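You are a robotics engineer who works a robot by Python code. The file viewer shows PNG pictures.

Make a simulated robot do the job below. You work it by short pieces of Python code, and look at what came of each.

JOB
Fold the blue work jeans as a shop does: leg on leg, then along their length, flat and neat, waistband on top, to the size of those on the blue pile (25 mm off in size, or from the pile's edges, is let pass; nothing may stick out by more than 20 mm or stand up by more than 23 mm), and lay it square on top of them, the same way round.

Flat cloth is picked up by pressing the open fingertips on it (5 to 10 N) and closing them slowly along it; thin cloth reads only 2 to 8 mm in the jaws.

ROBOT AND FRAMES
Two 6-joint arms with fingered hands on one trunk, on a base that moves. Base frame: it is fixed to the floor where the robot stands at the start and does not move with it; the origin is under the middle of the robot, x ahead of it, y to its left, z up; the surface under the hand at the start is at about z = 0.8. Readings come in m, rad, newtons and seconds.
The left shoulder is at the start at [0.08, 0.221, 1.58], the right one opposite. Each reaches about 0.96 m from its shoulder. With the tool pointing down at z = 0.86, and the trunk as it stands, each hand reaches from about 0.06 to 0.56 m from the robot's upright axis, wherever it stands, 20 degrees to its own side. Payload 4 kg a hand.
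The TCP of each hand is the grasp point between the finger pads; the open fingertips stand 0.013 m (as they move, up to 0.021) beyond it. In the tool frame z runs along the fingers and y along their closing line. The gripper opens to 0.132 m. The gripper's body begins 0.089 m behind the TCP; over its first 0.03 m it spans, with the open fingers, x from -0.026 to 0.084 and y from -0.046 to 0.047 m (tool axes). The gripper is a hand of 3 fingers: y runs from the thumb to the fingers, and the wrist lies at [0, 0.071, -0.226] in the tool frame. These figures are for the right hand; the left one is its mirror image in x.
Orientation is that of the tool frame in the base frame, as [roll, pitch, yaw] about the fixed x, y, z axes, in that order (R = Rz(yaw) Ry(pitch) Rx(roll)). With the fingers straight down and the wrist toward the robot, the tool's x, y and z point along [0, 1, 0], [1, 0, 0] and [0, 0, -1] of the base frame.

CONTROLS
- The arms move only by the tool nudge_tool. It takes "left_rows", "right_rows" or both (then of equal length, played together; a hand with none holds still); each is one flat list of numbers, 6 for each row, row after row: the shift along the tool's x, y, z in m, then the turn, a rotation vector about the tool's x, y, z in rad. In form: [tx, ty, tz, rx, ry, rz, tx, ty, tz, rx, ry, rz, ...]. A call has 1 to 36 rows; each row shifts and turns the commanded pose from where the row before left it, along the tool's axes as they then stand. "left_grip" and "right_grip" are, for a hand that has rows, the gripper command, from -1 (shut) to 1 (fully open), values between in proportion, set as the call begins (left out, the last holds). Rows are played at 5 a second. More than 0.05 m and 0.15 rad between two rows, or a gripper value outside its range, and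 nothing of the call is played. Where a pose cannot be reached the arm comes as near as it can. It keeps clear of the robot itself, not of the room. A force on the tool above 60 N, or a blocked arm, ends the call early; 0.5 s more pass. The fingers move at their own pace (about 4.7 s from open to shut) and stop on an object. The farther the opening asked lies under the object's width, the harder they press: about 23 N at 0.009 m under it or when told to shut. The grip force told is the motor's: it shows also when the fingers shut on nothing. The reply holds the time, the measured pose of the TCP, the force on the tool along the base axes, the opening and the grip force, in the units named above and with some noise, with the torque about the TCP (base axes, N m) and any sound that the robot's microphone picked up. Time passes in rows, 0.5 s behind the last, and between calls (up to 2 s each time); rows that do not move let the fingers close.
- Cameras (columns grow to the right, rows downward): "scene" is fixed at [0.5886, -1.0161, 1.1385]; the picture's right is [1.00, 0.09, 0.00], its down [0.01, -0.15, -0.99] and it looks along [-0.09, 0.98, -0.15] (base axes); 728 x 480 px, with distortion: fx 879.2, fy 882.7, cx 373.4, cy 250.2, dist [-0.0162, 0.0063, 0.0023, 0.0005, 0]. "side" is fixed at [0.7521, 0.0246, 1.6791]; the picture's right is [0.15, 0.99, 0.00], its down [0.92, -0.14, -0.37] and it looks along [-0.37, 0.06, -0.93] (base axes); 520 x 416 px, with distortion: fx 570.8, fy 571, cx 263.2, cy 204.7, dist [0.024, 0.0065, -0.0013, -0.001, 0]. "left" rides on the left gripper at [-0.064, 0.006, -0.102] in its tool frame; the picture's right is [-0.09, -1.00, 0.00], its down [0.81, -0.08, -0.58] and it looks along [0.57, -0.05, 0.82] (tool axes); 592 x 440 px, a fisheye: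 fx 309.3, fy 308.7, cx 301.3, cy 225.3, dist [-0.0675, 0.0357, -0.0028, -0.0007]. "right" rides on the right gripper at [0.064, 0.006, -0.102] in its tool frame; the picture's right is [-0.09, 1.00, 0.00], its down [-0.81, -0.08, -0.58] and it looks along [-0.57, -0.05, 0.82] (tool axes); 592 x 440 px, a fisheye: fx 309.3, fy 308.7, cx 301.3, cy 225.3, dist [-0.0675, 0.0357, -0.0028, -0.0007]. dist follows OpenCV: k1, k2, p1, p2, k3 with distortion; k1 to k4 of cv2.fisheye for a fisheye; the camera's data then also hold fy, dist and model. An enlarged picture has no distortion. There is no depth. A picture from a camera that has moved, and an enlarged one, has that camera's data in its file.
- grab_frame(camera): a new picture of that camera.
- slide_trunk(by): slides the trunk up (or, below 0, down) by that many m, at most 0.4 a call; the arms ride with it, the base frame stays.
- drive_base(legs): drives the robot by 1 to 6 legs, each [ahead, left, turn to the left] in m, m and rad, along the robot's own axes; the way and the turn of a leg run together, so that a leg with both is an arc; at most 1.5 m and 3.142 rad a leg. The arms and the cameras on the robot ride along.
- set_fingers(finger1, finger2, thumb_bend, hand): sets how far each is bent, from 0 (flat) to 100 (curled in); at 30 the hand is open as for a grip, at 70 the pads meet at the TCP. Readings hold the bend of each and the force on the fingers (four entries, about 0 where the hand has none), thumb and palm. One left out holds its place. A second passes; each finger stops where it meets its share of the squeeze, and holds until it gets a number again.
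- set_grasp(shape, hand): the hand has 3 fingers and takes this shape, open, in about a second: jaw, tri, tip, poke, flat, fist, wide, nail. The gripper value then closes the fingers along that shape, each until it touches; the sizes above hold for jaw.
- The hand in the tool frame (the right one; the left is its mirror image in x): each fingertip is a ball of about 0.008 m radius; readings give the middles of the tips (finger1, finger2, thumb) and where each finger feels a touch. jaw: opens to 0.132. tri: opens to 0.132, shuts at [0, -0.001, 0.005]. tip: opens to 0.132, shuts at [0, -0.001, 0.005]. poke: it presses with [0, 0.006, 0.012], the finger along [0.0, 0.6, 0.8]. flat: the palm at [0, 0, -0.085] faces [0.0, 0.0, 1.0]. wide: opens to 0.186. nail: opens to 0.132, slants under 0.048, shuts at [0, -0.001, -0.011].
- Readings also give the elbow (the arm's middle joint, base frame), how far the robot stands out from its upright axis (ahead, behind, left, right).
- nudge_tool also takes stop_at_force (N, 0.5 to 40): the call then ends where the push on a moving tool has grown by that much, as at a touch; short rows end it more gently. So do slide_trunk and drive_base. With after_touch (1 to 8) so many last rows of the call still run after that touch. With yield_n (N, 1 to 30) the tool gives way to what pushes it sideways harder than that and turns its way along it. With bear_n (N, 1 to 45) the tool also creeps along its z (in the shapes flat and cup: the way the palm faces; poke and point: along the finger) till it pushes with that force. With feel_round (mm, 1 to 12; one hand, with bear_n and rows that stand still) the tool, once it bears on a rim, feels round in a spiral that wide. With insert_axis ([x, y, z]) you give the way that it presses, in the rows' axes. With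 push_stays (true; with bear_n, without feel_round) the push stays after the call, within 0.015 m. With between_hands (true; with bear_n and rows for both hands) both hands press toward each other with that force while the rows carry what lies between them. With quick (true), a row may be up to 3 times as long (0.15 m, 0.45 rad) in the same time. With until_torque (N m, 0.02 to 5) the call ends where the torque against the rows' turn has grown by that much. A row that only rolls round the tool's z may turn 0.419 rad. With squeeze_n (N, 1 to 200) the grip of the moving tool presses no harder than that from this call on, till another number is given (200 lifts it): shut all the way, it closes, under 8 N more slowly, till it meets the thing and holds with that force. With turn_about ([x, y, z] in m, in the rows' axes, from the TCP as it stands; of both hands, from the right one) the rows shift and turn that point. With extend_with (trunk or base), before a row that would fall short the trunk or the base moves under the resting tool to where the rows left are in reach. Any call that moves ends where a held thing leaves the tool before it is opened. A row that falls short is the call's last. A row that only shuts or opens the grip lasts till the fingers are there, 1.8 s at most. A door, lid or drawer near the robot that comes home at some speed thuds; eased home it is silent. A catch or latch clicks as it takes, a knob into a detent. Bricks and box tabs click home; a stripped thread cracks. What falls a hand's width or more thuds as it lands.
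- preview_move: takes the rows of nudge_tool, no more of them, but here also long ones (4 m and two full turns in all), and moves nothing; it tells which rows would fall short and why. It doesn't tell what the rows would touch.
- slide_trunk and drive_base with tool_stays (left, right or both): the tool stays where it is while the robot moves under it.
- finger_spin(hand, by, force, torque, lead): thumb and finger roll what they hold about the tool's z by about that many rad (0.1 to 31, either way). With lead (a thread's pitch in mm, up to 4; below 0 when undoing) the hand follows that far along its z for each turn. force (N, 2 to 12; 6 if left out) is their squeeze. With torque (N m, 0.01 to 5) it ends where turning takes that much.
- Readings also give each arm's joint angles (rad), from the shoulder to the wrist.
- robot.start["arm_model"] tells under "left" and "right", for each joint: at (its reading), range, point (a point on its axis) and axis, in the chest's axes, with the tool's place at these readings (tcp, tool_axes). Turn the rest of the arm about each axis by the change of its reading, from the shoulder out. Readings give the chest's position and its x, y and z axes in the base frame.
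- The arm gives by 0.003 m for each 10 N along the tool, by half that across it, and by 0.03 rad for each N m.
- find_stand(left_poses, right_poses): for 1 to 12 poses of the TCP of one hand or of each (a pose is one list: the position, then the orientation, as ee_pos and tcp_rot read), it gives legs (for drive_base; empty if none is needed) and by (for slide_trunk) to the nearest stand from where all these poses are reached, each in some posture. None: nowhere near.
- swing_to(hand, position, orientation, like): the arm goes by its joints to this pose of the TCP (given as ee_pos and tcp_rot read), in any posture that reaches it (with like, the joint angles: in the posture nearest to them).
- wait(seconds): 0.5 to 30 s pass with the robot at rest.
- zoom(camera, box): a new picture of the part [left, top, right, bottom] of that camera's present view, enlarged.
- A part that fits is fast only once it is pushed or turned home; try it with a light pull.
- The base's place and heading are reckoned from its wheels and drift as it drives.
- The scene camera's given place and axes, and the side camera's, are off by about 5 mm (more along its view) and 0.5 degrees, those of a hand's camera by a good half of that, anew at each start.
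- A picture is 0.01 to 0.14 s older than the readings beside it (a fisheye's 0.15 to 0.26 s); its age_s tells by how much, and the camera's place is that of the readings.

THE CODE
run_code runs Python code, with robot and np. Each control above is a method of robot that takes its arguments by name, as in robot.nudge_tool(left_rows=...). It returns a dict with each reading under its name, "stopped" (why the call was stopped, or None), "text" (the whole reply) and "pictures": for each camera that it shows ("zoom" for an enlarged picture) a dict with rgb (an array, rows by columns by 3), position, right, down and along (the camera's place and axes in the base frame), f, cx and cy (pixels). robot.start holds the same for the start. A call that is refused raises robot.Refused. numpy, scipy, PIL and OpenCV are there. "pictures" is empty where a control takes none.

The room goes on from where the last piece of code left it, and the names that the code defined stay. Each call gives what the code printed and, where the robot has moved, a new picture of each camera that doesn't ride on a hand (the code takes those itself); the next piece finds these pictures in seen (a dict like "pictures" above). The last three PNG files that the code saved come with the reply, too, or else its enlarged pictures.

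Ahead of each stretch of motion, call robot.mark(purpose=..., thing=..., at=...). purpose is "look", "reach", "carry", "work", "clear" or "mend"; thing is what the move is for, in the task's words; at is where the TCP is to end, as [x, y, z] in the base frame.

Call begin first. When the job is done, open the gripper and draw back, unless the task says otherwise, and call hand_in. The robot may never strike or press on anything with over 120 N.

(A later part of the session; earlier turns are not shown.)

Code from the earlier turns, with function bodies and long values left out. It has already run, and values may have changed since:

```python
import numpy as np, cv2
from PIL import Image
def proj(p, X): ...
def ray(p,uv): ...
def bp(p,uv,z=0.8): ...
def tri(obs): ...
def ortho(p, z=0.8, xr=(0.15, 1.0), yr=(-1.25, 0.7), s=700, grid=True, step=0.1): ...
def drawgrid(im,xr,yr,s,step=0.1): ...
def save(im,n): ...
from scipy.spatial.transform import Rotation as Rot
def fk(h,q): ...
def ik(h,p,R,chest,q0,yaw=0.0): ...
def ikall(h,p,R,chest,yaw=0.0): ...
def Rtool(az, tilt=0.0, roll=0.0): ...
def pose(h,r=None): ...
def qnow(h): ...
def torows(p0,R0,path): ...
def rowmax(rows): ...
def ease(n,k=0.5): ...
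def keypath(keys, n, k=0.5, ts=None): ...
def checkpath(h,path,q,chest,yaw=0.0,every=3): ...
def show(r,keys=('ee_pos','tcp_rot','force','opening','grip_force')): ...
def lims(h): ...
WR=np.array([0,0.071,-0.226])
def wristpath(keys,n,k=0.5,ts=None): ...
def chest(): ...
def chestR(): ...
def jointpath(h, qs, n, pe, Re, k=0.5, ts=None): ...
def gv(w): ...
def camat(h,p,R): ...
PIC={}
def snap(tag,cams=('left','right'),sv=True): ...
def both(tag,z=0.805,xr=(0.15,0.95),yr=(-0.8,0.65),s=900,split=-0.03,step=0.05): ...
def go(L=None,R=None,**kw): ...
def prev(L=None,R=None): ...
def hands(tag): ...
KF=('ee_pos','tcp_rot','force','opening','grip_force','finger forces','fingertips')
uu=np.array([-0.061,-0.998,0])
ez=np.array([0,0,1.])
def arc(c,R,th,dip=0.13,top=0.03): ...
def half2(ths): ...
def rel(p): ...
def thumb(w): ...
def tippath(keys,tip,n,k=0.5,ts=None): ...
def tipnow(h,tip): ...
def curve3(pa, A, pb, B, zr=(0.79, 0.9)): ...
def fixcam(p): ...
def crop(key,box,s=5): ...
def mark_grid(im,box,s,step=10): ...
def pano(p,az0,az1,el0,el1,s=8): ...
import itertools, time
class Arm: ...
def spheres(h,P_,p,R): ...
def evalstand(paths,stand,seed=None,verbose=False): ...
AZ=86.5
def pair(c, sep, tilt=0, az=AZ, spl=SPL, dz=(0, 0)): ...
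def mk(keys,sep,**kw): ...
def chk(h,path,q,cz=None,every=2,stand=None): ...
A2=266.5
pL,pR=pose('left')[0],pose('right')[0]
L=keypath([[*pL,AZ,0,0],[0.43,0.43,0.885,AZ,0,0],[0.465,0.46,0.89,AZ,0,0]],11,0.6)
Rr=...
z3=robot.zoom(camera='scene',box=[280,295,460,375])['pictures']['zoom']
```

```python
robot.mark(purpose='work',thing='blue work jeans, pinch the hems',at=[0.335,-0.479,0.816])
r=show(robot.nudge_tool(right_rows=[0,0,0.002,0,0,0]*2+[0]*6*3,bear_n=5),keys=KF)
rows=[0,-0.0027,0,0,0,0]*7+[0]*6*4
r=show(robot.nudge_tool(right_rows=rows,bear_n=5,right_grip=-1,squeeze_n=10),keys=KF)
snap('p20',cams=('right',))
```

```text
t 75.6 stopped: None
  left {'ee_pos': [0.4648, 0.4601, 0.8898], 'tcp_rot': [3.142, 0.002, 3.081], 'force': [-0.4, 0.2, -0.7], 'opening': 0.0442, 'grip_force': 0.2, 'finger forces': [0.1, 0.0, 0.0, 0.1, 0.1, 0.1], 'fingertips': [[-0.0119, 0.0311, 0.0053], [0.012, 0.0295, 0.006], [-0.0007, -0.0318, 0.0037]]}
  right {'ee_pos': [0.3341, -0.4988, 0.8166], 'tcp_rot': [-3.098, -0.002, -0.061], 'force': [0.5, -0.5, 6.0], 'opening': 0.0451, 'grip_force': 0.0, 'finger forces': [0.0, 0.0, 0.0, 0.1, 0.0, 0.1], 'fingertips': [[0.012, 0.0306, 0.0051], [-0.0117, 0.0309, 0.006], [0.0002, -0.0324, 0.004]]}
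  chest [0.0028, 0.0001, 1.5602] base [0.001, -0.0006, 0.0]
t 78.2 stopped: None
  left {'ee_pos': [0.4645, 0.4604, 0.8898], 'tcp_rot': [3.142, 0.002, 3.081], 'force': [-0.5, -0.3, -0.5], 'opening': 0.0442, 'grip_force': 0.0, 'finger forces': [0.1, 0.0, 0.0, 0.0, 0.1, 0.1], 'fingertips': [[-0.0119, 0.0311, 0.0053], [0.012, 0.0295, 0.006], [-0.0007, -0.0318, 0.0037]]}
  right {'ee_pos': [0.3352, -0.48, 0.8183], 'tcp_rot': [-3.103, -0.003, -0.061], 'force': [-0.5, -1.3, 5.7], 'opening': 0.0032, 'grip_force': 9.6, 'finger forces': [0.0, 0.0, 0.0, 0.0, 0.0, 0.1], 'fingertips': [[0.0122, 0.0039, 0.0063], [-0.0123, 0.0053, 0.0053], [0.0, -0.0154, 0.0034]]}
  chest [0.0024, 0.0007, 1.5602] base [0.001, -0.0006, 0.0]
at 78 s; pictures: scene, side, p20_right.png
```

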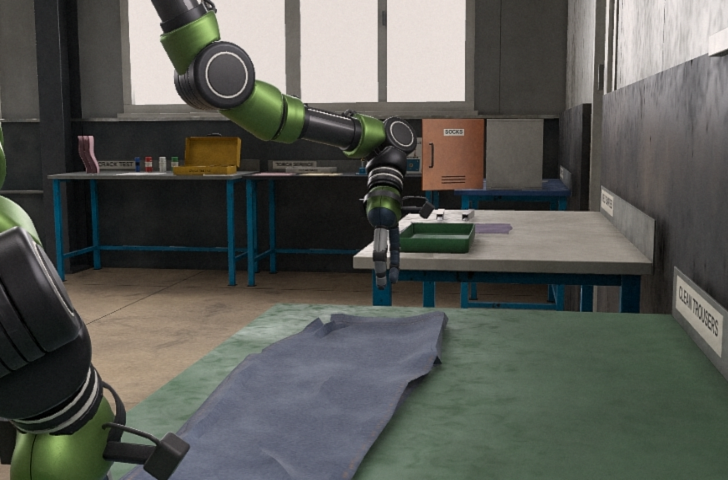

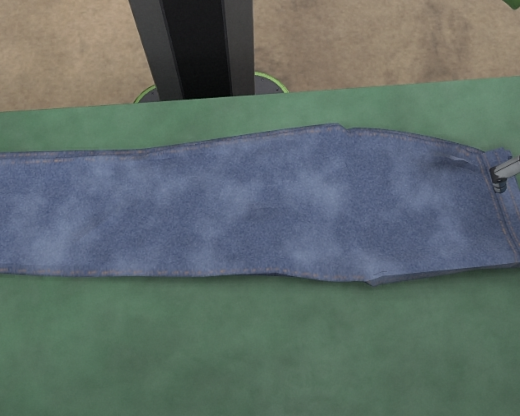

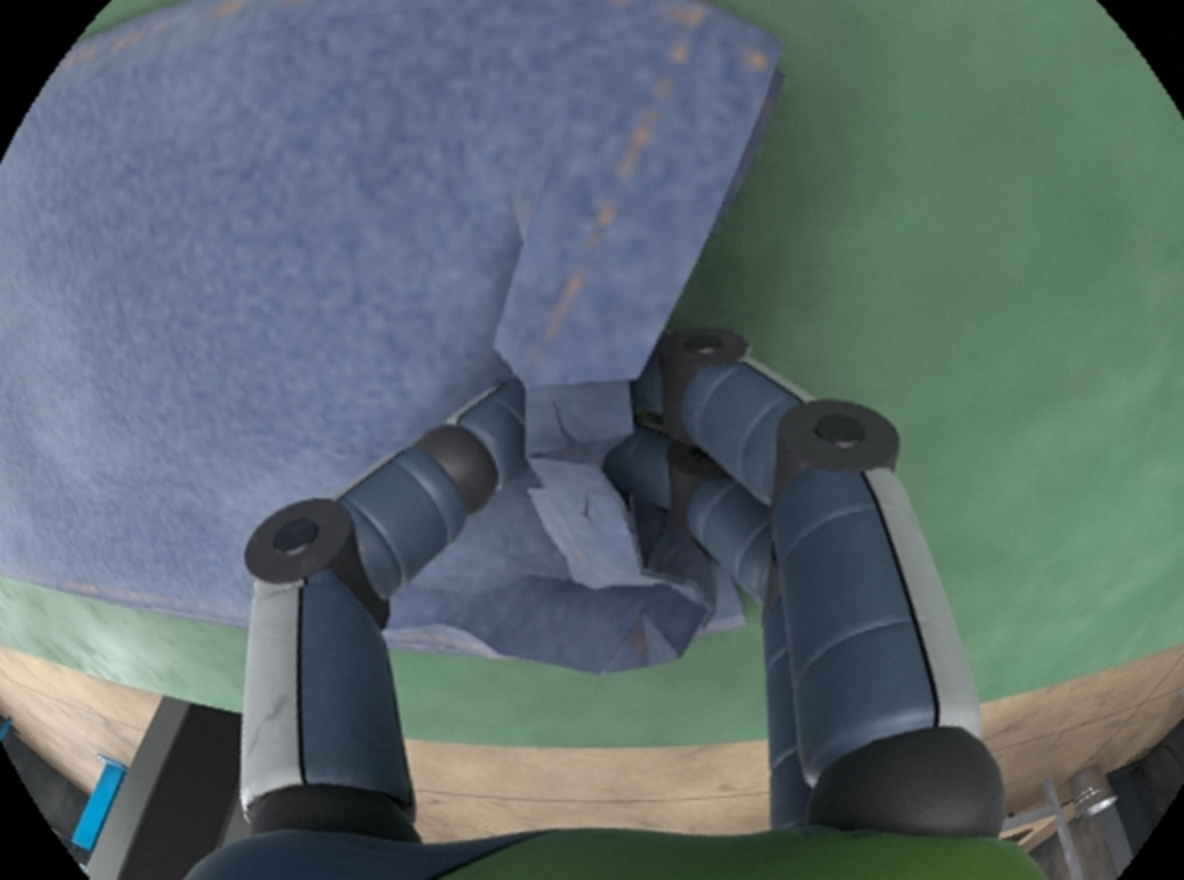

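```python
vv=-uu
g2=pose('right')[0].copy(); R2=0.262; c2=g2+vv*R2
def arc2(c,R,th,d,dip,top):
    t=np.radians(th); r=R*(1-dip*abs(np.sin(2*t))-top*np.sin(t)); return c-r*np.cos(t)*d+r*np.sin(t)*ez
def ori2(t): return Rtool(A2,np.interp(t,[0,30,90,135,180],[-2.3,10,24,28,22]),np.interp(t,[0,40,90,150,180],[0,6,6,0,0]))
print(ori2(60)@WR)
Rr=[(arc2(c2,R2,t,vv,0.17,0.05),ori2(t)) for t in 90*ease(16,0.6)]
chk('right',Rr,qnow('right'),every=3)
if prev(None,Rr):
    robot.mark(purpose='work',thing='blue work jeans, fold the hem third over',at=list(Rr[-1][0]))
    r=show(go(None,Rr))
    snap('p21',cams=('right',))
```

```text
[-0.024 -0.001  0.236]
  r 0 [ 0.336 -0.475  0.831] [ 0.918  0.172  1.079  0.463 -1.806  0.692] err 0.000 elb [ 0.139 -0.301  1.198] wr [ 0.329 -0.55   1.055]
  r 3 [ 0.338 -0.441  0.886] [ 0.834 -0.02   1.499  0.477 -1.881  0.835] err 0.000 elb [ 0.098 -0.243  1.185] wr [ 0.324 -0.493  1.117]
  r 6 [ 0.341 -0.386  0.947] [ 0.661 -0.206  1.871  0.469 -1.865  1.02 ] err 0.000 elb [ 0.046 -0.196  1.186] wr [ 0.317 -0.408  1.181]
  r 9 [ 0.345 -0.325  1.002] [ 0.406 -0.303  2.115  0.424 -1.851  1.287] err 0.000 elb [ 0.008 -0.191  1.191] wr [ 0.321 -0.326  1.237]
  r 12 [ 0.348 -0.264  1.046] [ 0.104 -0.322  2.259  0.344 -1.853  1.585] err 0.000 elb [-0.005 -0.212  1.193] wr [ 0.326 -0.247  1.281]
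  r 15 [ 0.351 -0.219  1.067] [-0.119 -0.293  2.299  0.274 -1.864  1.794] err 0.000 elb [ 0.006 -0.229  1.19 ] wr [ 0.329 -0.19   1.301]
right err 0.0000 margin 0.12 step 0.14
R (16, np.float64(0.0279), np.float64(0.052))
every row is in reach
t 82.7 stopped: None
  left {'ee_pos': [0.4647, 0.4606, 0.8896], 'tcp_rot': [3.142, 0.002, 3.081], 'force': [-0.7, 0.3, -0.3], 'opening': 0.0442, 'grip_force': 0.1}
  right {'ee_pos': [0.3511, -0.2189, 1.0656], 'tcp_rot': [2.724, -0.089, -0.023], 'force': [0.1, 0.3, -1.5], 'opening': 0.0026, 'grip_force': 10.0}
  chest [0.0026, 0.0011, 1.5602] base [0.001, -0.0006, 0.0]
at 84 s; pictures: scene, side, p21_right.png
```

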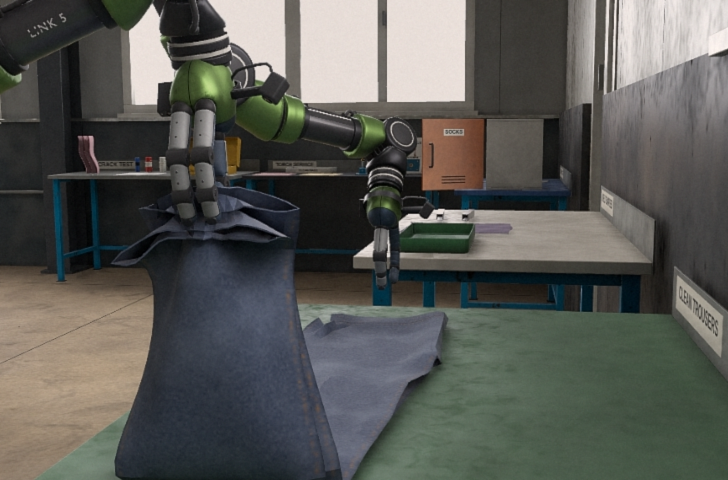

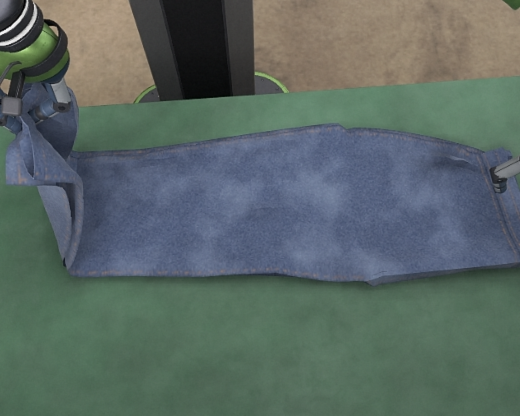

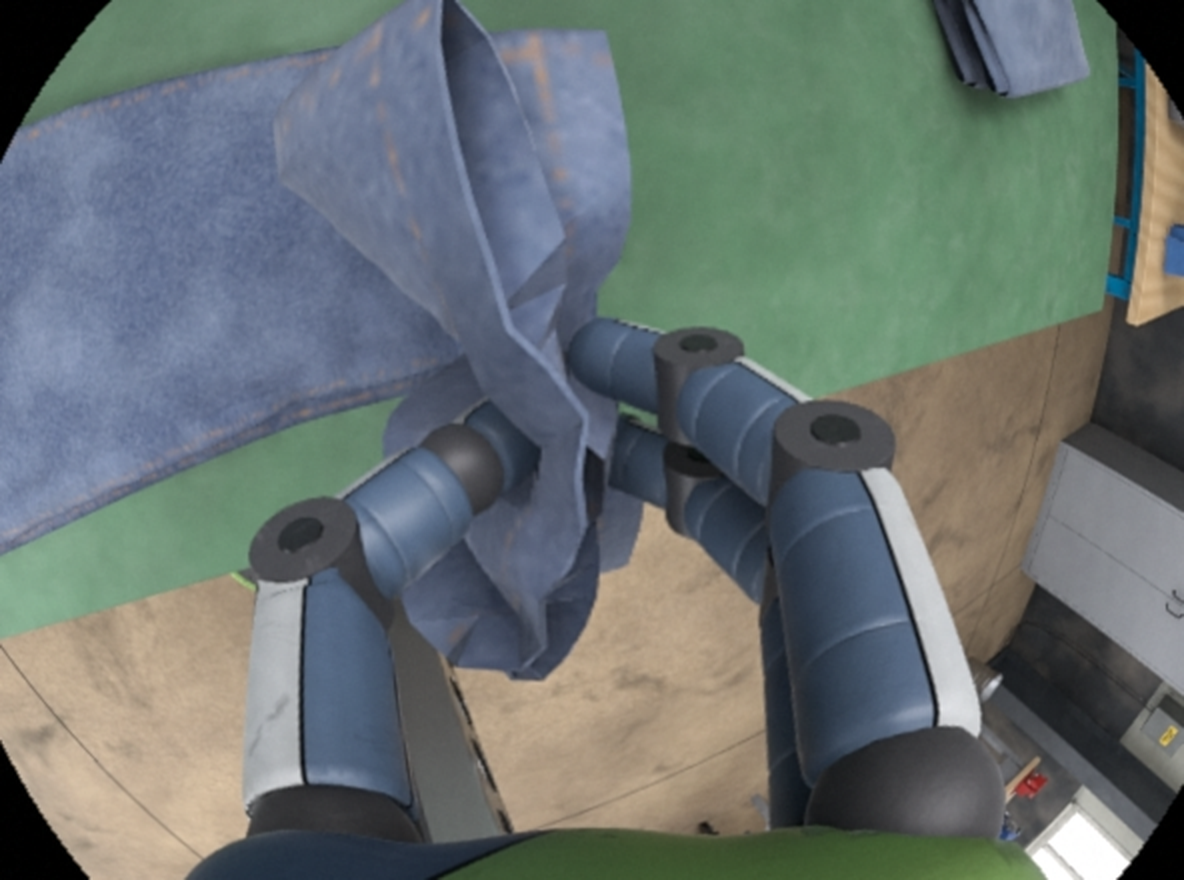

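```python
def p2(t):
    return arc2(c2,R2-0.010*(t-90)/90,t,vv,0.20,0.05)+ez*0.012*(t-90)/90
Rr=[(p2(t),ori2(t)) for t in 90+80*ease(17,0.6)]
chk('right',Rr,qnow('right'),every=0)
if prev(None,Rr):
    robot.mark(purpose='work',thing='blue work jeans, fold the hem third over',at=list(Rr[-1][0]))
    r=show(go(None,Rr))
    snap('p22',cams=('side','right'),sv=False)
    Image.fromarray(PIC['p22','right']['rgb']).resize((1184,880),Image.LANCZOS).save('a.png')
    save(ortho(PIC['p22','side'],0.815,(0.2,0.65),(-0.35,0.55),1400,step=0.05),'c.png')
    z3=robot.zoom(camera='scene',box=[130,290,430,480])['pictures']['zoom']; save(z3['rgb'],'b.png')
```

```text
right err 0.0002 margin 0.16 step 0.07
R (17, np.float64(0.0218), np.float64(0.017))
every row is in reach
t 89.1 stopped: None
  left {'ee_pos': [0.4647, 0.4609, 0.8894], 'tcp_rot': [3.142, 0.002, 3.081], 'force': [-0.7, 0.3, -0.4], 'opening': 0.0442, 'grip_force': 0.0}
  right {'ee_pos': [0.3646, 0.011, 0.8696], 'tcp_rot': [2.73, -0.005, -0.055], 'force': [-0.2, 1.0, 0.6], 'opening': 0.0026, 'grip_force': 10.1}
  chest [0.0031, 0.0019, 1.5602] base [0.001, -0.0006, 0.0]
at 89 s; pictures: scene, side, a.png, c.png, b.png
```

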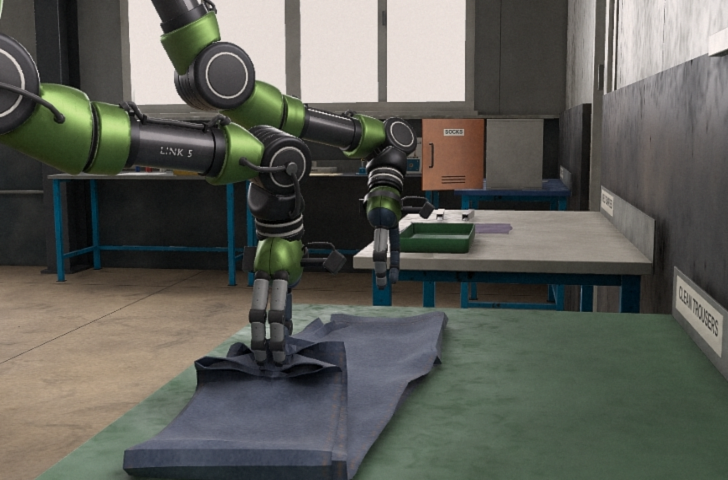

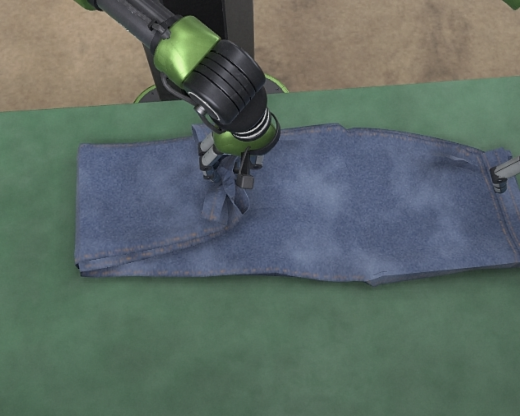

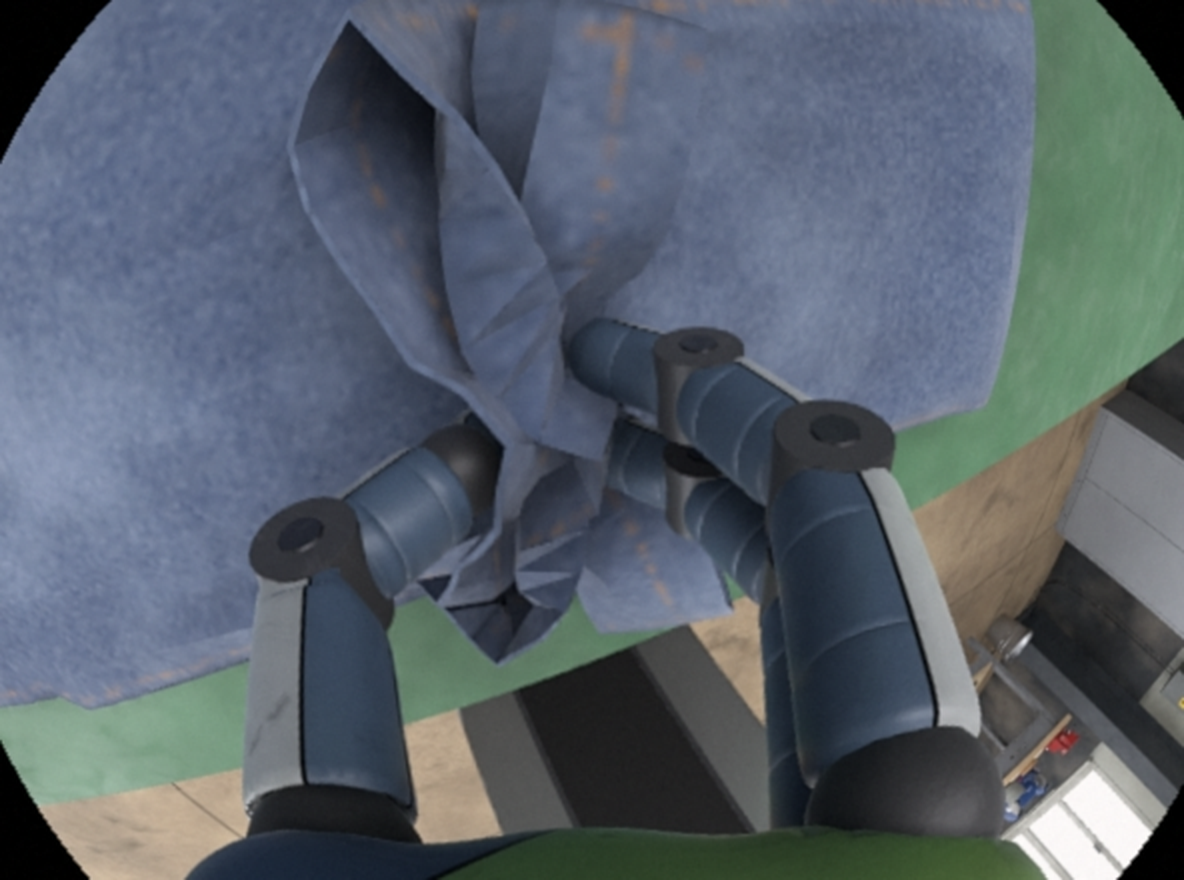

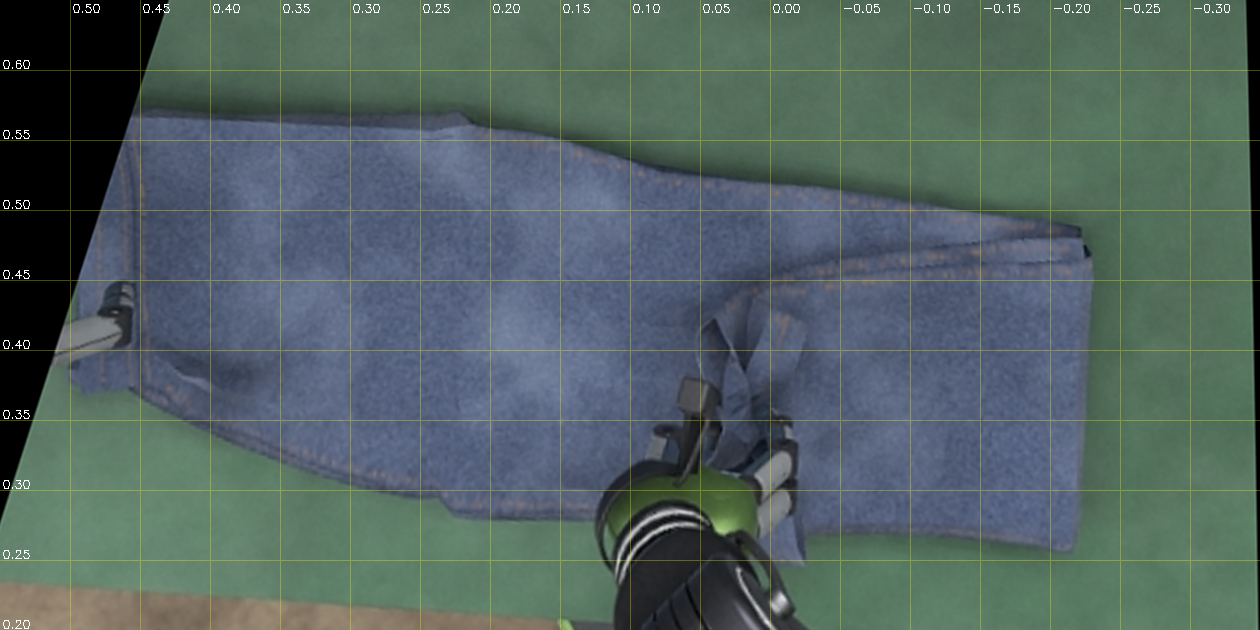

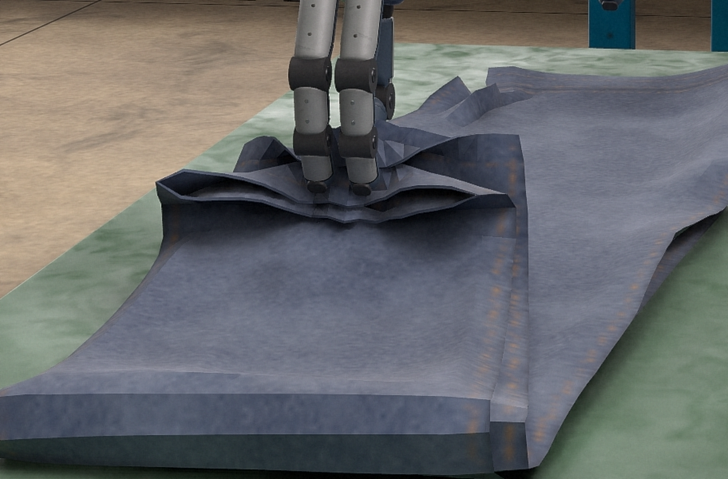

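```python
pR=pose('right')[0]
e=np.array([0.374,0.034,0.845])
Rr=keypath([[*pR,A2,23.5,0],[*e,A2,22,0]],5,0.7)
robot.mark(purpose='work',thing='blue work jeans, fold the hem third over',at=list(e))
r=show(go(None,Rr))
pR=pose('right')[0]
Rr=keypath([[*pR,A2,22,0],[*(pR+vv*0.012+ez*0.002),A2,5,0],[*(pR+vv*0.014+ez*0.012),A2,-14,0]],12,0.2)
robot.mark(purpose='clear',thing='blue work jeans, hems',at=list(Rr[-1][0]))
r=show(go(None,Rr,right_grip=gv(0.085)),keys=KF)
snap('p23',cams=('side','right'),sv=False)
Image.fromarray(PIC['p23','right']['rgb']).resize((1184,880),Image.LANCZOS).save('a.png')
save(ortho(PIC['p23','side'],0.815,(0.2,0.65),(-0.35,0.55),1400,step=0.05),'c.png')
z3=robot.zoom(camera='scene',box=[130,290,430,480])['pictures']['zoom']; save(z3['rgb'],'b.png')
```

```text
t 90.8 stopped: None
  left {'ee_pos': [0.4648, 0.4609, 0.8893], 'tcp_rot': [3.142, 0.002, 3.081], 'force': [-0.6, 0.1, -0.4], 'opening': 0.0442, 'grip_force': 0.0}
  right {'ee_pos': [0.3743, 0.0331, 0.8448], 'tcp_rot': [2.758, 0.0, -0.065], 'force': [-0.5, -1.2, 0.3], 'opening': 0.0026, 'grip_force': 9.9}
  chest [0.0032, 0.002, 1.5602] base [0.001, -0.0006, 0.0]
t 93.9 stopped: None
  left {'ee_pos': [0.4647, 0.4609, 0.8894], 'tcp_rot': [3.142, 0.002, 3.081], 'force': [-0.5, 0.3, -0.5], 'opening': 0.0442, 'grip_force': 0.0, 'finger forces': [0.0, 0.1, 0.0, 0.1, 0.0, 0.0], 'fingertips': [[-0.0119, 0.0311, 0.0053], [0.012, 0.0295, 0.006], [-0.0007, -0.0318, 0.0037]]}
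  right {'ee_pos': [0.3758, 0.0481, 0.8567], 'tcp_rot': [-2.896, -0.003, -0.062], 'force': [0.9, 1.0, -0.2], 'opening': 0.0838, 'grip_force': 0.0, 'finger forces': [0.0, 0.0, 0.0, 0.0, 0.0, 0.0], 'fingertips': [[0.0115, 0.0502, 0.005], [-0.0124, 0.0507, 0.005], [0.0003, -0.0511, 0.0042]]}
  chest [0.0029, 0.0015, 1.5602] base [0.001, -0.0006, 0.0]
at 94 s; pictures: scene, side, a.png, c.png, b.png
```

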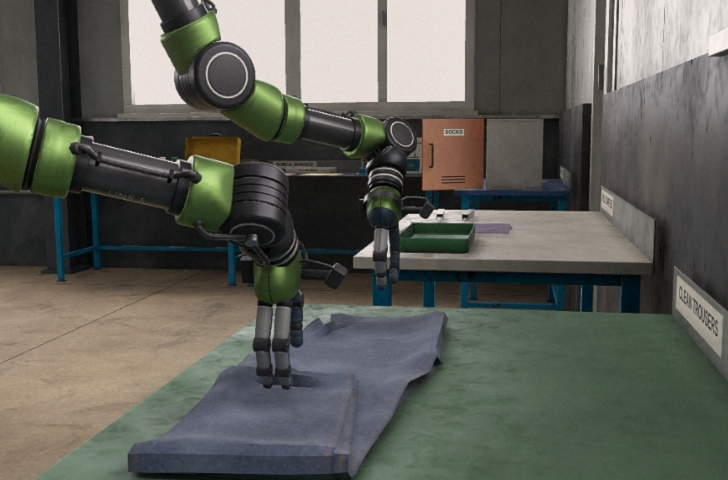

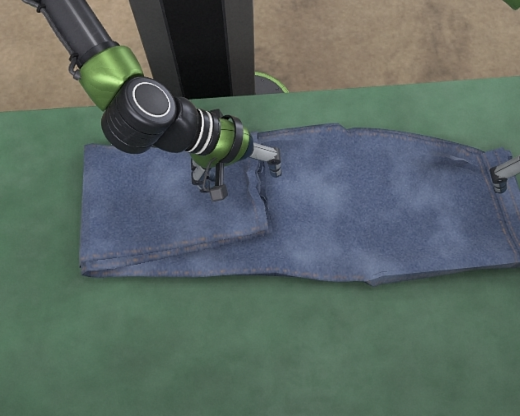

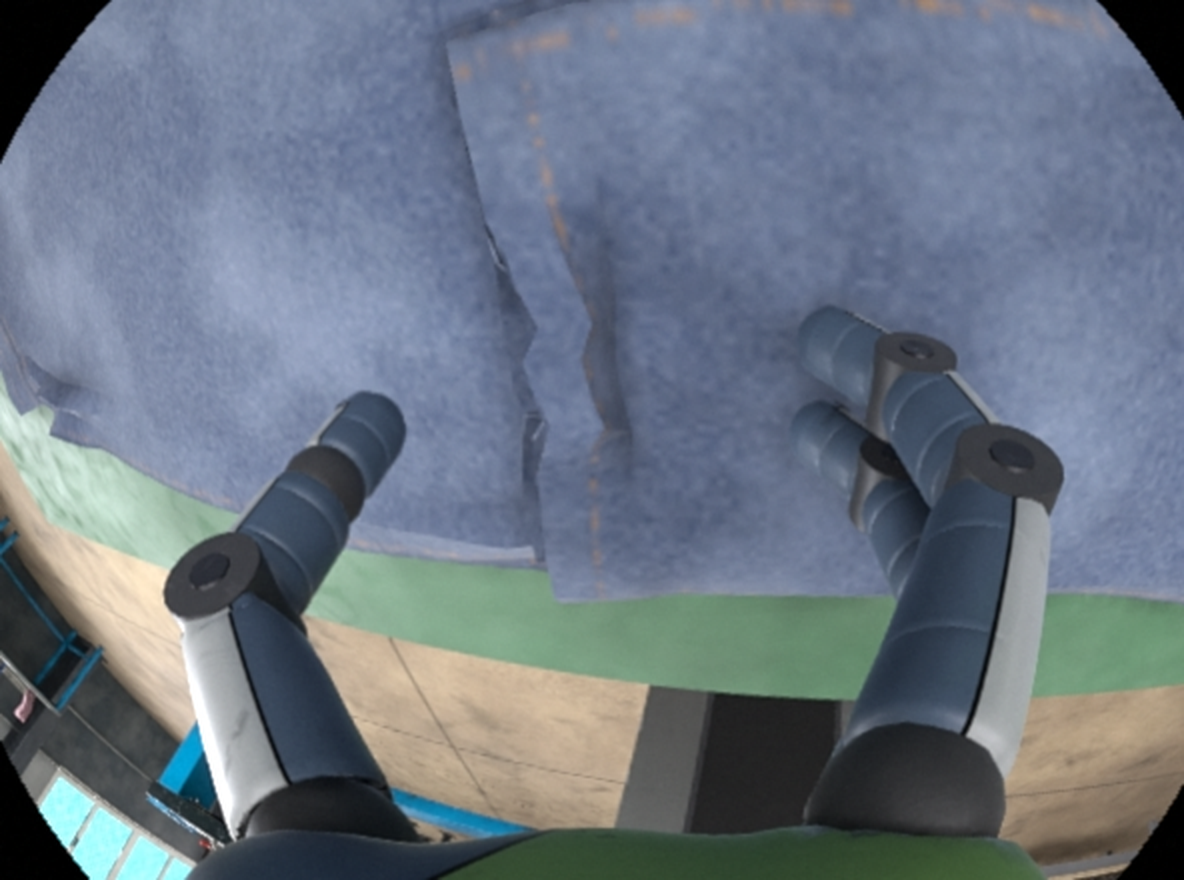

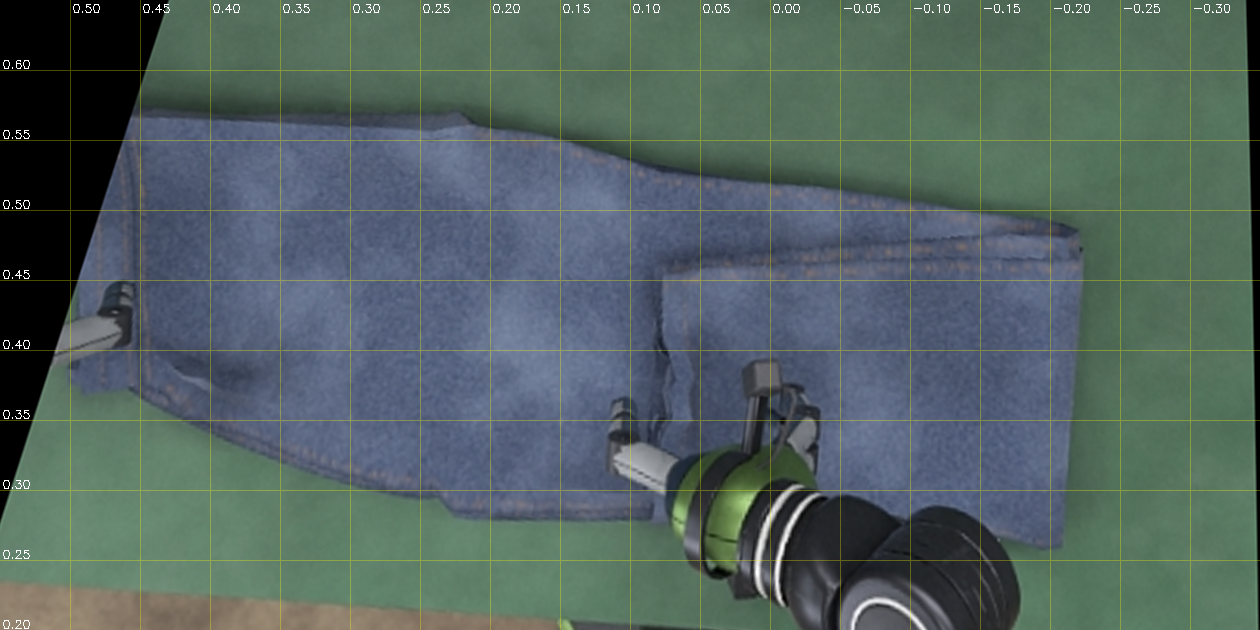

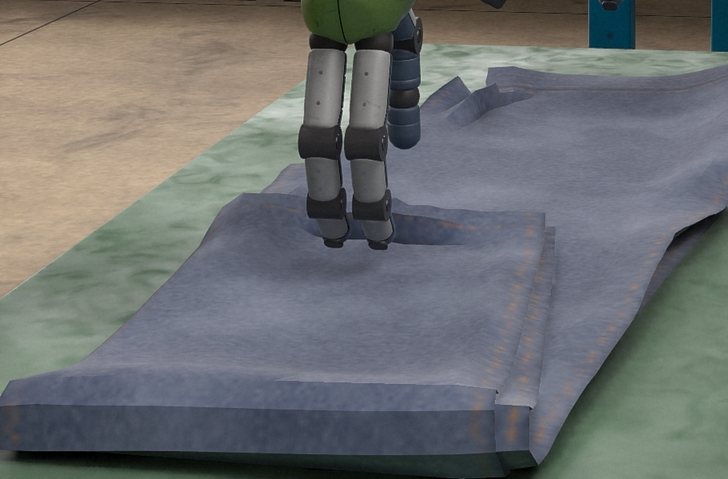

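```python
g3=np.array([0.471,0.459,0.818]); R3=0.324; c3=g3-vv*R3
def ori3(t): return Rtool(AZ,np.interp(t,[0,30,90,135,180],[-2.3,10,26,30,22]),np.interp(t,[0,40,90,130,170],[0,-10,-16,-10,0]))
def p3(t): return arc2(c3,R3-0.004*max(t-90,0)/90,t,-vv,0.17 if t<90 else 0.20,0.05)+ez*0.035*max(t-90,0)/90
print(ori3(90)@WR)
for cz in (1.52,1.50):
    chk('left',[(np.array([0.472,0.4785,0.816]),ori3(0))]+[(p3(t),ori3(t)) for t in np.arange(0,181,15)]+[(p3(180)-vv*0.014+ez*0.012,Rtool(AZ,-14,0))],qnow('left'),cz,every=1)
```

```text
[-0.064 -0.028  0.226]
  l 0 [0.472 0.478 0.816] [ 0.7    0.562  0.552  0.509 -1.662  0.712] err 0.000 elb [0.255 0.371 1.223] wr [0.477 0.558 1.039]
  l 1 [0.471 0.459 0.818] [ 0.672  0.48   0.7    0.527 -1.708  0.768] err 0.000 elb [0.239 0.351 1.205] wr [0.476 0.539 1.041]
  l 2 [0.468 0.417 0.894] [ 0.586  0.205  1.365  0.554 -1.893  0.991] err 0.000 elb [0.172 0.284 1.161] wr [0.457 0.474 1.123]
  l 3 [0.465 0.367 0.952] [ 0.459  0.059  1.727  0.54  -1.922  1.148] err 0.000 elb [0.131 0.248 1.148] wr [0.438 0.4   1.185]
  l 4 [0.462 0.317 1.   ] [ 0.317 -0.022  1.96   0.515 -1.928  1.293] err 0.000 elb [0.106 0.231 1.144] wr [0.422 0.335 1.232]
  l 5 [0.459 0.267 1.045] [ 0.139 -0.05   2.126  0.45  -1.947  1.458] err 0.000 elb [0.097 0.224 1.144] wr [0.411 0.269 1.277]
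  l 6 [0.456 0.208 1.089] [-0.082 -0.031  2.241  0.349 -1.983  1.64 ] err 0.000 elb [0.104 0.219 1.144] wr [0.399 0.195 1.319]
  l 7 [0.451 0.136 1.126] [-0.352  0.041  2.275  0.206 -2.007  1.826] err 0.007 elb [0.127 0.203 1.147] wr [0.387 0.108 1.352]
  l 8 [0.447 0.065 1.09 ] [-0.548  0.078  2.11   0.126 -1.914  1.982] err 0.000 elb [0.135 0.187 1.149] wr [0.391 0.03  1.317]
  l 9 [0.444 0.009 1.049] [-0.672  0.128  1.918  0.083 -1.802  2.096] err 0.000 elb [0.144 0.168 1.153] wr [ 0.396 -0.032  1.277]
  l 10 [ 0.441 -0.038  1.01 ] [-0.757  0.203  1.703  0.064 -1.702  2.193] err 0.000 elb [0.159 0.144 1.161] wr [ 0.403 -0.086  1.238]
  l 11 [ 0.438 -0.087  0.97 ] [-0.8    0.286  1.483  0.119 -1.571  2.273] err 0.000 elb [0.177 0.12  1.171] wr [ 0.416 -0.126  1.202]
  l 12 [ 0.434 -0.139  0.921] [-0.839  0.402  1.176  0.182 -1.381  2.32 ] err 0.000 elb [0.199 0.087 1.19 ] wr [ 0.428 -0.168  1.155]
  l 13 [ 0.432 -0.184  0.853] [-0.877  0.58   0.684  0.248 -1.047  2.286] err 0.000 elb [0.229 0.039 1.228] wr [ 0.431 -0.203  1.089]
  l 14 [ 0.431 -0.198  0.865] [-0.688  0.276  1.099  0.934 -0.954  1.796] err 0.000 elb [0.185 0.134 1.17 ] wr [ 0.438 -0.075  1.067]
left err 0.0070 margin 0.00 step 0.69
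  l 0 [0.472 0.478 0.816] [ 0.7    0.5    0.727  0.517 -1.76   0.768] err 0.000 elb [0.24  0.359 1.189] wr [0.477 0.558 1.039]
  l 1 [0.471 0.459 0.818] [ 0.672  0.437  0.837  0.536 -1.788  0.815] err 0.000 elb [0.228 0.342 1.177] wr [0.476 0.539 1.041]
  l 2 [0.468 0.417 0.894] [ 0.586  0.201  1.429  0.566 -1.943  1.024] err 0.000 elb [0.171 0.283 1.14 ] wr [0.457 0.474 1.123]
  l 3 [0.465 0.367 0.952] [ 0.459  0.066  1.778  0.552 -1.971  1.181] err 0.000 elb [0.134 0.249 1.129] wr [0.438 0.4   1.185]
  l 4 [0.462 0.317 1.   ] [ 0.317 -0.007  2.004  0.527 -1.979  1.325] err 0.000 elb [0.111 0.233 1.125] wr [0.422 0.335 1.232]
  l 5 [0.459 0.267 1.045] [ 0.139 -0.026  2.164  0.461 -2.003  1.488] err 0.000 elb [0.105 0.225 1.124] wr [0.411 0.269 1.277]
  l 6 [0.456 0.208 1.089] [-0.082  0.001  2.275  0.36  -2.007  1.665] err 0.014 elb [0.116 0.218 1.125] wr [0.399 0.195 1.319]
  l 7 [0.451 0.136 1.126] [-0.351  0.079  2.305  0.214 -2.007  1.841] err 0.032 elb [0.141 0.198 1.129] wr [0.387 0.108 1.352]
  l 8 [0.447 0.065 1.09 ] [-0.548  0.106  2.142  0.129 -1.974  1.991] err 0.000 elb [0.144 0.181 1.131] wr [0.391 0.03  1.317]
  l 9 [0.444 0.009 1.049] [-0.672  0.149  1.954  0.084 -1.859  2.101] err 0.000 elb [0.15  0.164 1.135] wr [ 0.396 -0.032  1.277]
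  l 10 [ 0.441 -0.038  1.01 ] [-0.757  0.217  1.745  0.064 -1.758  2.197] err 0.000 elb [0.163 0.141 1.142] wr [ 0.403 -0.086  1.238]
  l 11 [ 0.438 -0.087  0.97 ] [-0.799  0.293  1.533  0.12  -1.626  2.279] err 0.000 elb [0.178 0.118 1.152] wr [ 0.416 -0.126  1.202]
  l 12 [ 0.434 -0.139  0.921] [-0.839  0.397  1.241  0.18  -1.441  2.331] err 0.000 elb [0.198 0.088 1.169] wr [ 0.428 -0.168  1.155]
  l 13 [ 0.432 -0.184  0.853] [-0.877  0.542  0.811  0.237 -1.134  2.31 ] err 0.000 elb [0.222 0.048 1.199] wr [ 0.431 -0.203  1.089]
  l 14 [ 0.431 -0.198  0.865] [-0.688  0.258  1.184  0.898 -0.995  1.861] err 0.000 elb [0.18  0.137 1.148] wr [ 0.438 -0.075  1.067]
left err 0.0317 margin 0.00 step 0.66
at 94 s; pictures: none, as the robot has not moved
```

```python
def pair2(c,sep,azc,dL=0,dR=0,tilt=0,spl=8,rollc=0):
    d=-Rtool(azc)[:,0]
    return (np.array(c)+d*sep/2,Rtool(azc+dL,tilt,spl+rollc)),(np.array(c)-d*sep/2,Rtool(azc+dR,tilt,-spl+rollc))
def mk2(keys,sep,azc,**kw):
    ps=[pair2(k[:3],sep,azc,tilt=k[3],**kw) for k in keys]; return {'left':[p[0] for p in ps],'right':[p[1] for p in ps]}
ap=np.array([0.979,0.204,0]); lp=np.array([0.204,-0.979,0])
far=np.array([0.789,-0.637,0])+lp*0.135
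def onp(d,z): return tuple(far-ap*d+ez*z)
SEED={'left':[0,0.5,1.2,0.3,-1.2,2.4],'right':[-0.3,0.5,1.2,-0.3,-1.2,-2.4]}
t0=time.time()
for dL,dR in ((0,0),(-15,-15),(-25,-15),(-30,-30)):
    LD=mk2([(*onp(0.04,0.885),0),(*onp(0.12,0.98),-5),(*onp(0.24,1.10),-12),(*onp(0.37,1.20),-20)],0.125,191.8,dL=dL,dR=dR)
    out=[]
    for st in itertools.product((-0.04,0.02,0.08),(-0.9,-0.85,-0.8,-0.72),(-10,5,20),(1.3,1.38,1.46)):
        r_=evalstand(LD,st,seed=SEED)
        if r_: out.append((min(r_[0]/3,r_[1]+0.02),r_[0],r_[1],*st))
    out.sort(reverse=True); print('lay',dL,dR,len(out),round(time.time()-t0)); print(np.array(out[:5]))
    PU=mk2([(0.395,-0.19,0.83,0),(0.40,-0.10,0.94,-5),(0.405,0.0,1.06,-12),(0.41,0.10,1.18,-20)],0.125,86.5,dL=dL,dR=dR)
    out=[]
    for st in itertools.product((-0.1,0.0,0.05),(0,0.1,0.2,0.3),(0,-20,-40,-60),(1.38,1.45,1.52)):
        r_=evalstand(PU,st,seed={'left':[0,0.5,1.2,0.6,-1.3,1.8],'right':[-0.3,0.5,1.2,-0.6,-1.3,-1.5]})
        if r_: out.append((min(r_[0]/3,r_[1]+0.02),r_[0],r_[1],*st))
    out.sort(reverse=True); print('pick',dL,dR,len(out),round(time.time()-t0)); print(np.array(out[:5]))
```

```text
lay 0 0 0 1
[]
pick 0 0 2 2
[[  0.      0.     -0.001   0.      0.3   -60.      1.52 ]
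 [  0.      0.     -0.012  -0.1     0.3   -60.      1.38 ]]
lay -15 -15 0 3
[]
pick -15 -15 0 4
[]
lay -25 -15 0 5
[]
pick -25 -15 0 6
[]
lay -30 -30 0 7
[]
pick -30 -30 0 8
[]
at 94 s; pictures: none, as the robot has not moved
```

```python
LD=mk2([(*onp(0.04,0.885),0),(*onp(0.12,0.98),-5),(*onp(0.24,1.10),-12),(*onp(0.37,1.20),-20)],0.125,191.8,dL=-25,dR=-15)
for h in ('left','right'):
    for p,R in LD[h]: print(h,p,p+R@WR, np.array(ikall(h,p,R,[0.05,-0.85,1.35],np.radians(5))).round(2).tolist())
PU=mk2([(0.395,-0.19,0.83,0),(0.40,-0.10,0.94,-5),(0.405,0.0,1.06,-12),(0.41,0.10,1.18,-20)],0.125,86.5)
evalstand(PU,(0,0.3,-60,1.52),seed={'left':[0,0.5,1.2,0.6,-1.3,1.8],'right':[-0.3,0.5,1.2,-0.6,-1.3,-1.5]},verbose=True);
```

```text
left [ 0.765 -0.716  0.885] [ 0.703 -0.669  1.109] [[-0.16, 0.65, 1.12, 0.23, -1.1, 3.0]]
left [ 0.686 -0.732  0.98 ] [ 0.606 -0.681  1.197] []
left [ 0.569 -0.757  1.1  ] [ 0.463 -0.7    1.304] []
left [ 0.442 -0.783  1.2  ] [ 0.309 -0.72   1.386] []
right [ 0.79  -0.839  0.885] [ 0.718 -0.866  1.109] [[-0.24, 0.68, 1.08, -0.17, -1.07, -2.67]]
right [ 0.712 -0.855  0.98 ] [ 0.62  -0.881  1.197] [[-0.28, 0.48, 1.69, -0.2, -1.39, -2.72]]
right [ 0.594 -0.879  1.1  ] [ 0.477 -0.904  1.304] [[-0.36, 0.39, 2.27, -0.29, -1.77, -2.8], [-0.36, 0.39, 2.27, 2.85, 1.77, 0.34]]
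right [ 0.467 -0.906  1.2  ] [ 0.322 -0.929  1.386] []
0 [-0.011  0.625  0.481  0.756 -0.693  2.126] [-0.57   0.492  0.719 -0.747 -0.927 -1.56 ] clr 0.064 col 0.129 err 0.000
1 [ 0.12   0.187  1.481  0.627 -1.164  2.381] [-0.778  0.278  1.359 -0.75  -1.368 -1.68 ] clr 0.045 col 0.116 err 0.000
2 [ 0.343  0.006  2.021  0.768 -1.495  2.411] [-1.04   0.283  1.669 -0.928 -1.74  -1.752] clr 0.031 col 0.109 err 0.000
3 [ 0.681  0.003  2.369  1.08  -1.821  2.511] [-1.299  0.441  1.748 -1.224 -2.007 -1.913] clr -0.001 col 0.099 err 0.000
at 94 s; pictures: none, as the robot has not moved
```

```python
def hand_R(azc,delta,tau,spl):
    R0=Rtool(azc)
    return Rot.from_rotvec(-R0[:,0]*np.radians(tau)).as_matrix()@Rot.from_rotvec(R0[:,1]*np.radians(spl)).as_matrix()@Rtool(azc+delta)
def pair3(c,sep,azc,dL,dR,tau,sL,sR):
    d=-Rtool(azc)[:,0]
    return (np.array(c)+d*sep/2,hand_R(azc,dL,tau,sL)),(np.array(c)-d*sep/2,hand_R(azc,dR,tau,-sR))
print(np.abs(hand_R(86.5,0,-20,0)-Rtool(86.5,-20,0)).max(),np.abs(hand_R(86.5,0,0,10)-Rtool(86.5,0,10)).max())
def mk3(keys,sep,azc,dL,dR):
    ps=[pair3(k[:3],sep,azc,dL,dR,k[3],k[4],k[4]) for k in keys]; return {'left':[p[0] for p in ps],'right':[p[1] for p in ps]}
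t0=time.time(); RES=[]
for dL,dR in ((-30,-10),(-40,-10),(-40,0)):
  for tau in (-20,-35,-50):
    LD=mk3([(*onp(0.04,0.885),0,6),(*onp(0.12,0.98),tau*0.3,8),(*onp(0.24,1.09),tau*0.7,8),(*onp(0.35,1.175),tau,8)],0.125,191.8,dL,dR)
    for st in itertools.product((-0.05,0.0,0.05),(-0.88,-0.82),(0,12,24),(1.34,1.40,1.45)):
        r_=evalstand(LD,st,seed={'left':[-0.1,0.6,1.1,0.3,-1.1,2.7],'right':[-0.25,0.6,1.1,-0.2,-1.1,-2.6]})
        if r_: RES.append((min(r_[0]/3,r_[1]+0.02),r_[0],r_[1],dL,dR,tau,*st))
RES.sort(reverse=True); print('lay',len(RES),round(time.time()-t0)); print(np.array(RES[:15]))
```

```text
5.551115123125783e-17 1.1102230246251565e-16
lay 0 5
[]
at 94 s; pictures: none, as the robot has not moved
```

```python
SD={'left':[-0.1,0.6,1.1,0.3,-1.1,2.7],'right':[-0.25,0.6,1.1,-0.2,-1.1,-2.6]}
for tau in (-20,-40):
    LD=mk3([(*onp(0.04,0.885),0,6),(*onp(0.12,0.98),tau*0.3,8),(*onp(0.24,1.09),tau*0.7,8),(*onp(0.35,1.175),tau,8)],0.125,191.8,-40,-10)
    for st in [(0.03,-0.86,5,1.40),(-0.15,-0.86,5,1.50)]:
        print(tau,st); evalstand(LD,st,seed=SD,verbose=True)
```

```text
-20 (0.03, -0.86, 5, 1.4)
0 [-0.13   0.699  0.879  0.456 -0.94   2.573] [-0.249  0.808  0.697 -0.153 -0.836 -2.736] clr 0.066 col 0.151 err 0.000
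1 [-0.164  0.42   1.602  0.367 -1.233  2.758] [-0.26   0.479  1.525 -0.11  -1.226 -2.781] clr 0.067 col 0.137 err 0.000
2 [-0.276  0.241  2.216  0.231 -1.505  2.905] [-0.314  0.278  2.174 -0.16  -1.537 -2.794] clr 0.067 col 0.126 err 0.000
3 [-0.471  0.225  2.566  0.04  -1.791  2.993] [-0.412  0.238  2.566 -0.263 -1.831 -2.834] clr 0.062 col 0.121 err 0.024
-20 (-0.15, -0.86, 5, 1.5)
0 [-0.126  1.336  0.22   1.395 -0.346  1.478] [-0.176  1.368  0.22  -0.804 -0.098 -2.093] clr 0.050 col 0.167 err 0.518
1 [-0.147  1.172  0.22   0.926 -0.44   1.998] [-0.174  1.212  0.22  -0.164 -0.284 -2.721] clr 0.047 col 0.166 err 0.518
2 [-0.215  0.516  1.438  0.327 -1.034  2.712] [-0.187  0.537  1.415 -0.069 -1.028 -2.842] clr 0.067 col 0.140 err 0.518
3 [-0.314  0.313  2.001  0.184 -1.273  2.851] [-0.209  0.311  2.013 -0.084 -1.296 -2.849] clr 0.067 col 0.128 err 0.518
-40 (0.03, -0.86, 5, 1.4)
0 [-0.13   0.699  0.879  0.456 -0.94   2.573] [-0.249  0.808  0.697 -0.153 -0.836 -2.736] clr 0.066 col 0.151 err 0.000
1 [-0.177  0.36   1.667  0.349 -1.144  2.72 ] [-0.266  0.414  1.597 -0.131 -1.129 -2.769] clr 0.067 col 0.134 err 0.000
2 [-0.328  0.088  2.306  0.145 -1.231  2.81 ] [-0.34   0.112  2.273 -0.22  -1.232 -2.757] clr 0.067 col 0.118 err 0.000
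3 [-0.618 -0.074  2.566 -0.181 -1.299  2.886] [-0.49  -0.106  2.566 -0.386 -1.274 -2.726] clr 0.045 col 0.109 err 0.082
-40 (-0.15, -0.86, 5, 1.5)
0 [-0.126  1.336  0.22   1.395 -0.346  1.478] [-0.176  1.368  0.22  -0.804 -0.098 -2.093] clr 0.050 col 0.167 err 0.518
1 [-0.155  1.109  0.22   1.012 -0.389  1.88 ] [-0.175  1.149  0.22  -0.244 -0.209 -2.644] clr 0.049 col 0.164 err 0.518
2 [-0.244  0.381  1.559  0.299 -0.803  2.613] [-0.194  0.39   1.544 -0.105 -0.768 -2.813] clr 0.067 col 0.133 err 0.518
3 [-0.376  0.116  2.091  0.081 -0.864  2.73 ] [-0.222  0.091  2.109 -0.144 -0.827 -2.801] clr 0.067 col 0.118 err 0.518
at 94 s; pictures: none, as the robot has not moved
```

```python
t0=time.time(); RES=[]
for dL,dR in ((-30,-10),(-40,-10)):
  for tau in (0,-8,-15):
    LD=mk3([(*onp(0.04,0.885),0,6),(*onp(0.12,0.98),tau*0.3,8),(*onp(0.24,1.09),tau*0.7,8),(*onp(0.34,1.175),tau,8)],0.125,191.8,dL,dR)
    for st in itertools.product((-0.03,0.0,0.03),(-0.88,-0.82),(-4,5,15),(1.36,1.40,1.44)):
        r_=evalstand(LD,st,seed=SD)
        if r_: RES.append((min(r_[0]/3,r_[1]+0.02),r_[0],r_[1],dL,dR,tau,*st))
RES.sort(reverse=True); print('lay',len(RES),round(time.time()-t0)); print(np.array(RES[:10]))
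RES=[]
SP={'left':[0,0.6,0.6,0.7,-0.8,1.6],'right':[-0.5,0.5,0.8,-0.7,-1.0,-1.5]}
for dL,dR in ((-30,-10),(-40,-10),(-35,10)):
  for tau in (-10,-25):
    PU=mk3([(0.395,-0.19,0.83,0,6),(0.40,-0.12,0.94,tau*.3,8),(0.405,-0.03,1.06,tau*.7,8),(0.41,0.05,1.14,tau,8)],0.125,86.5,dL,dR)
    for st in itertools.product((-0.1,-0.03),(0,0.1,0.2,0.3),(-20,-35,-50,-65),(1.38,1.45,1.52)):
        r_=evalstand(PU,st,seed=SP)
        if r_: RES.append((min(r_[0]/3,r_[1]+0.02),r_[0],r_[1],dL,dR,tau,*st))
RES.sort(reverse=True); print('pick',len(RES),round(time.time()-t0)); print(np.array(RES[:15]))
```

```text
lay 0 4
[]
pick 2 9
[[  0.008   0.024   0.037 -35.     10.    -25.     -0.03    0.3   -50.      1.38 ]
 [  0.005   0.016  -0.007 -30.    -10.    -25.     -0.03    0.3   -65.      1.45 ]]
at 94 s; pictures: none, as the robot has not moved
```

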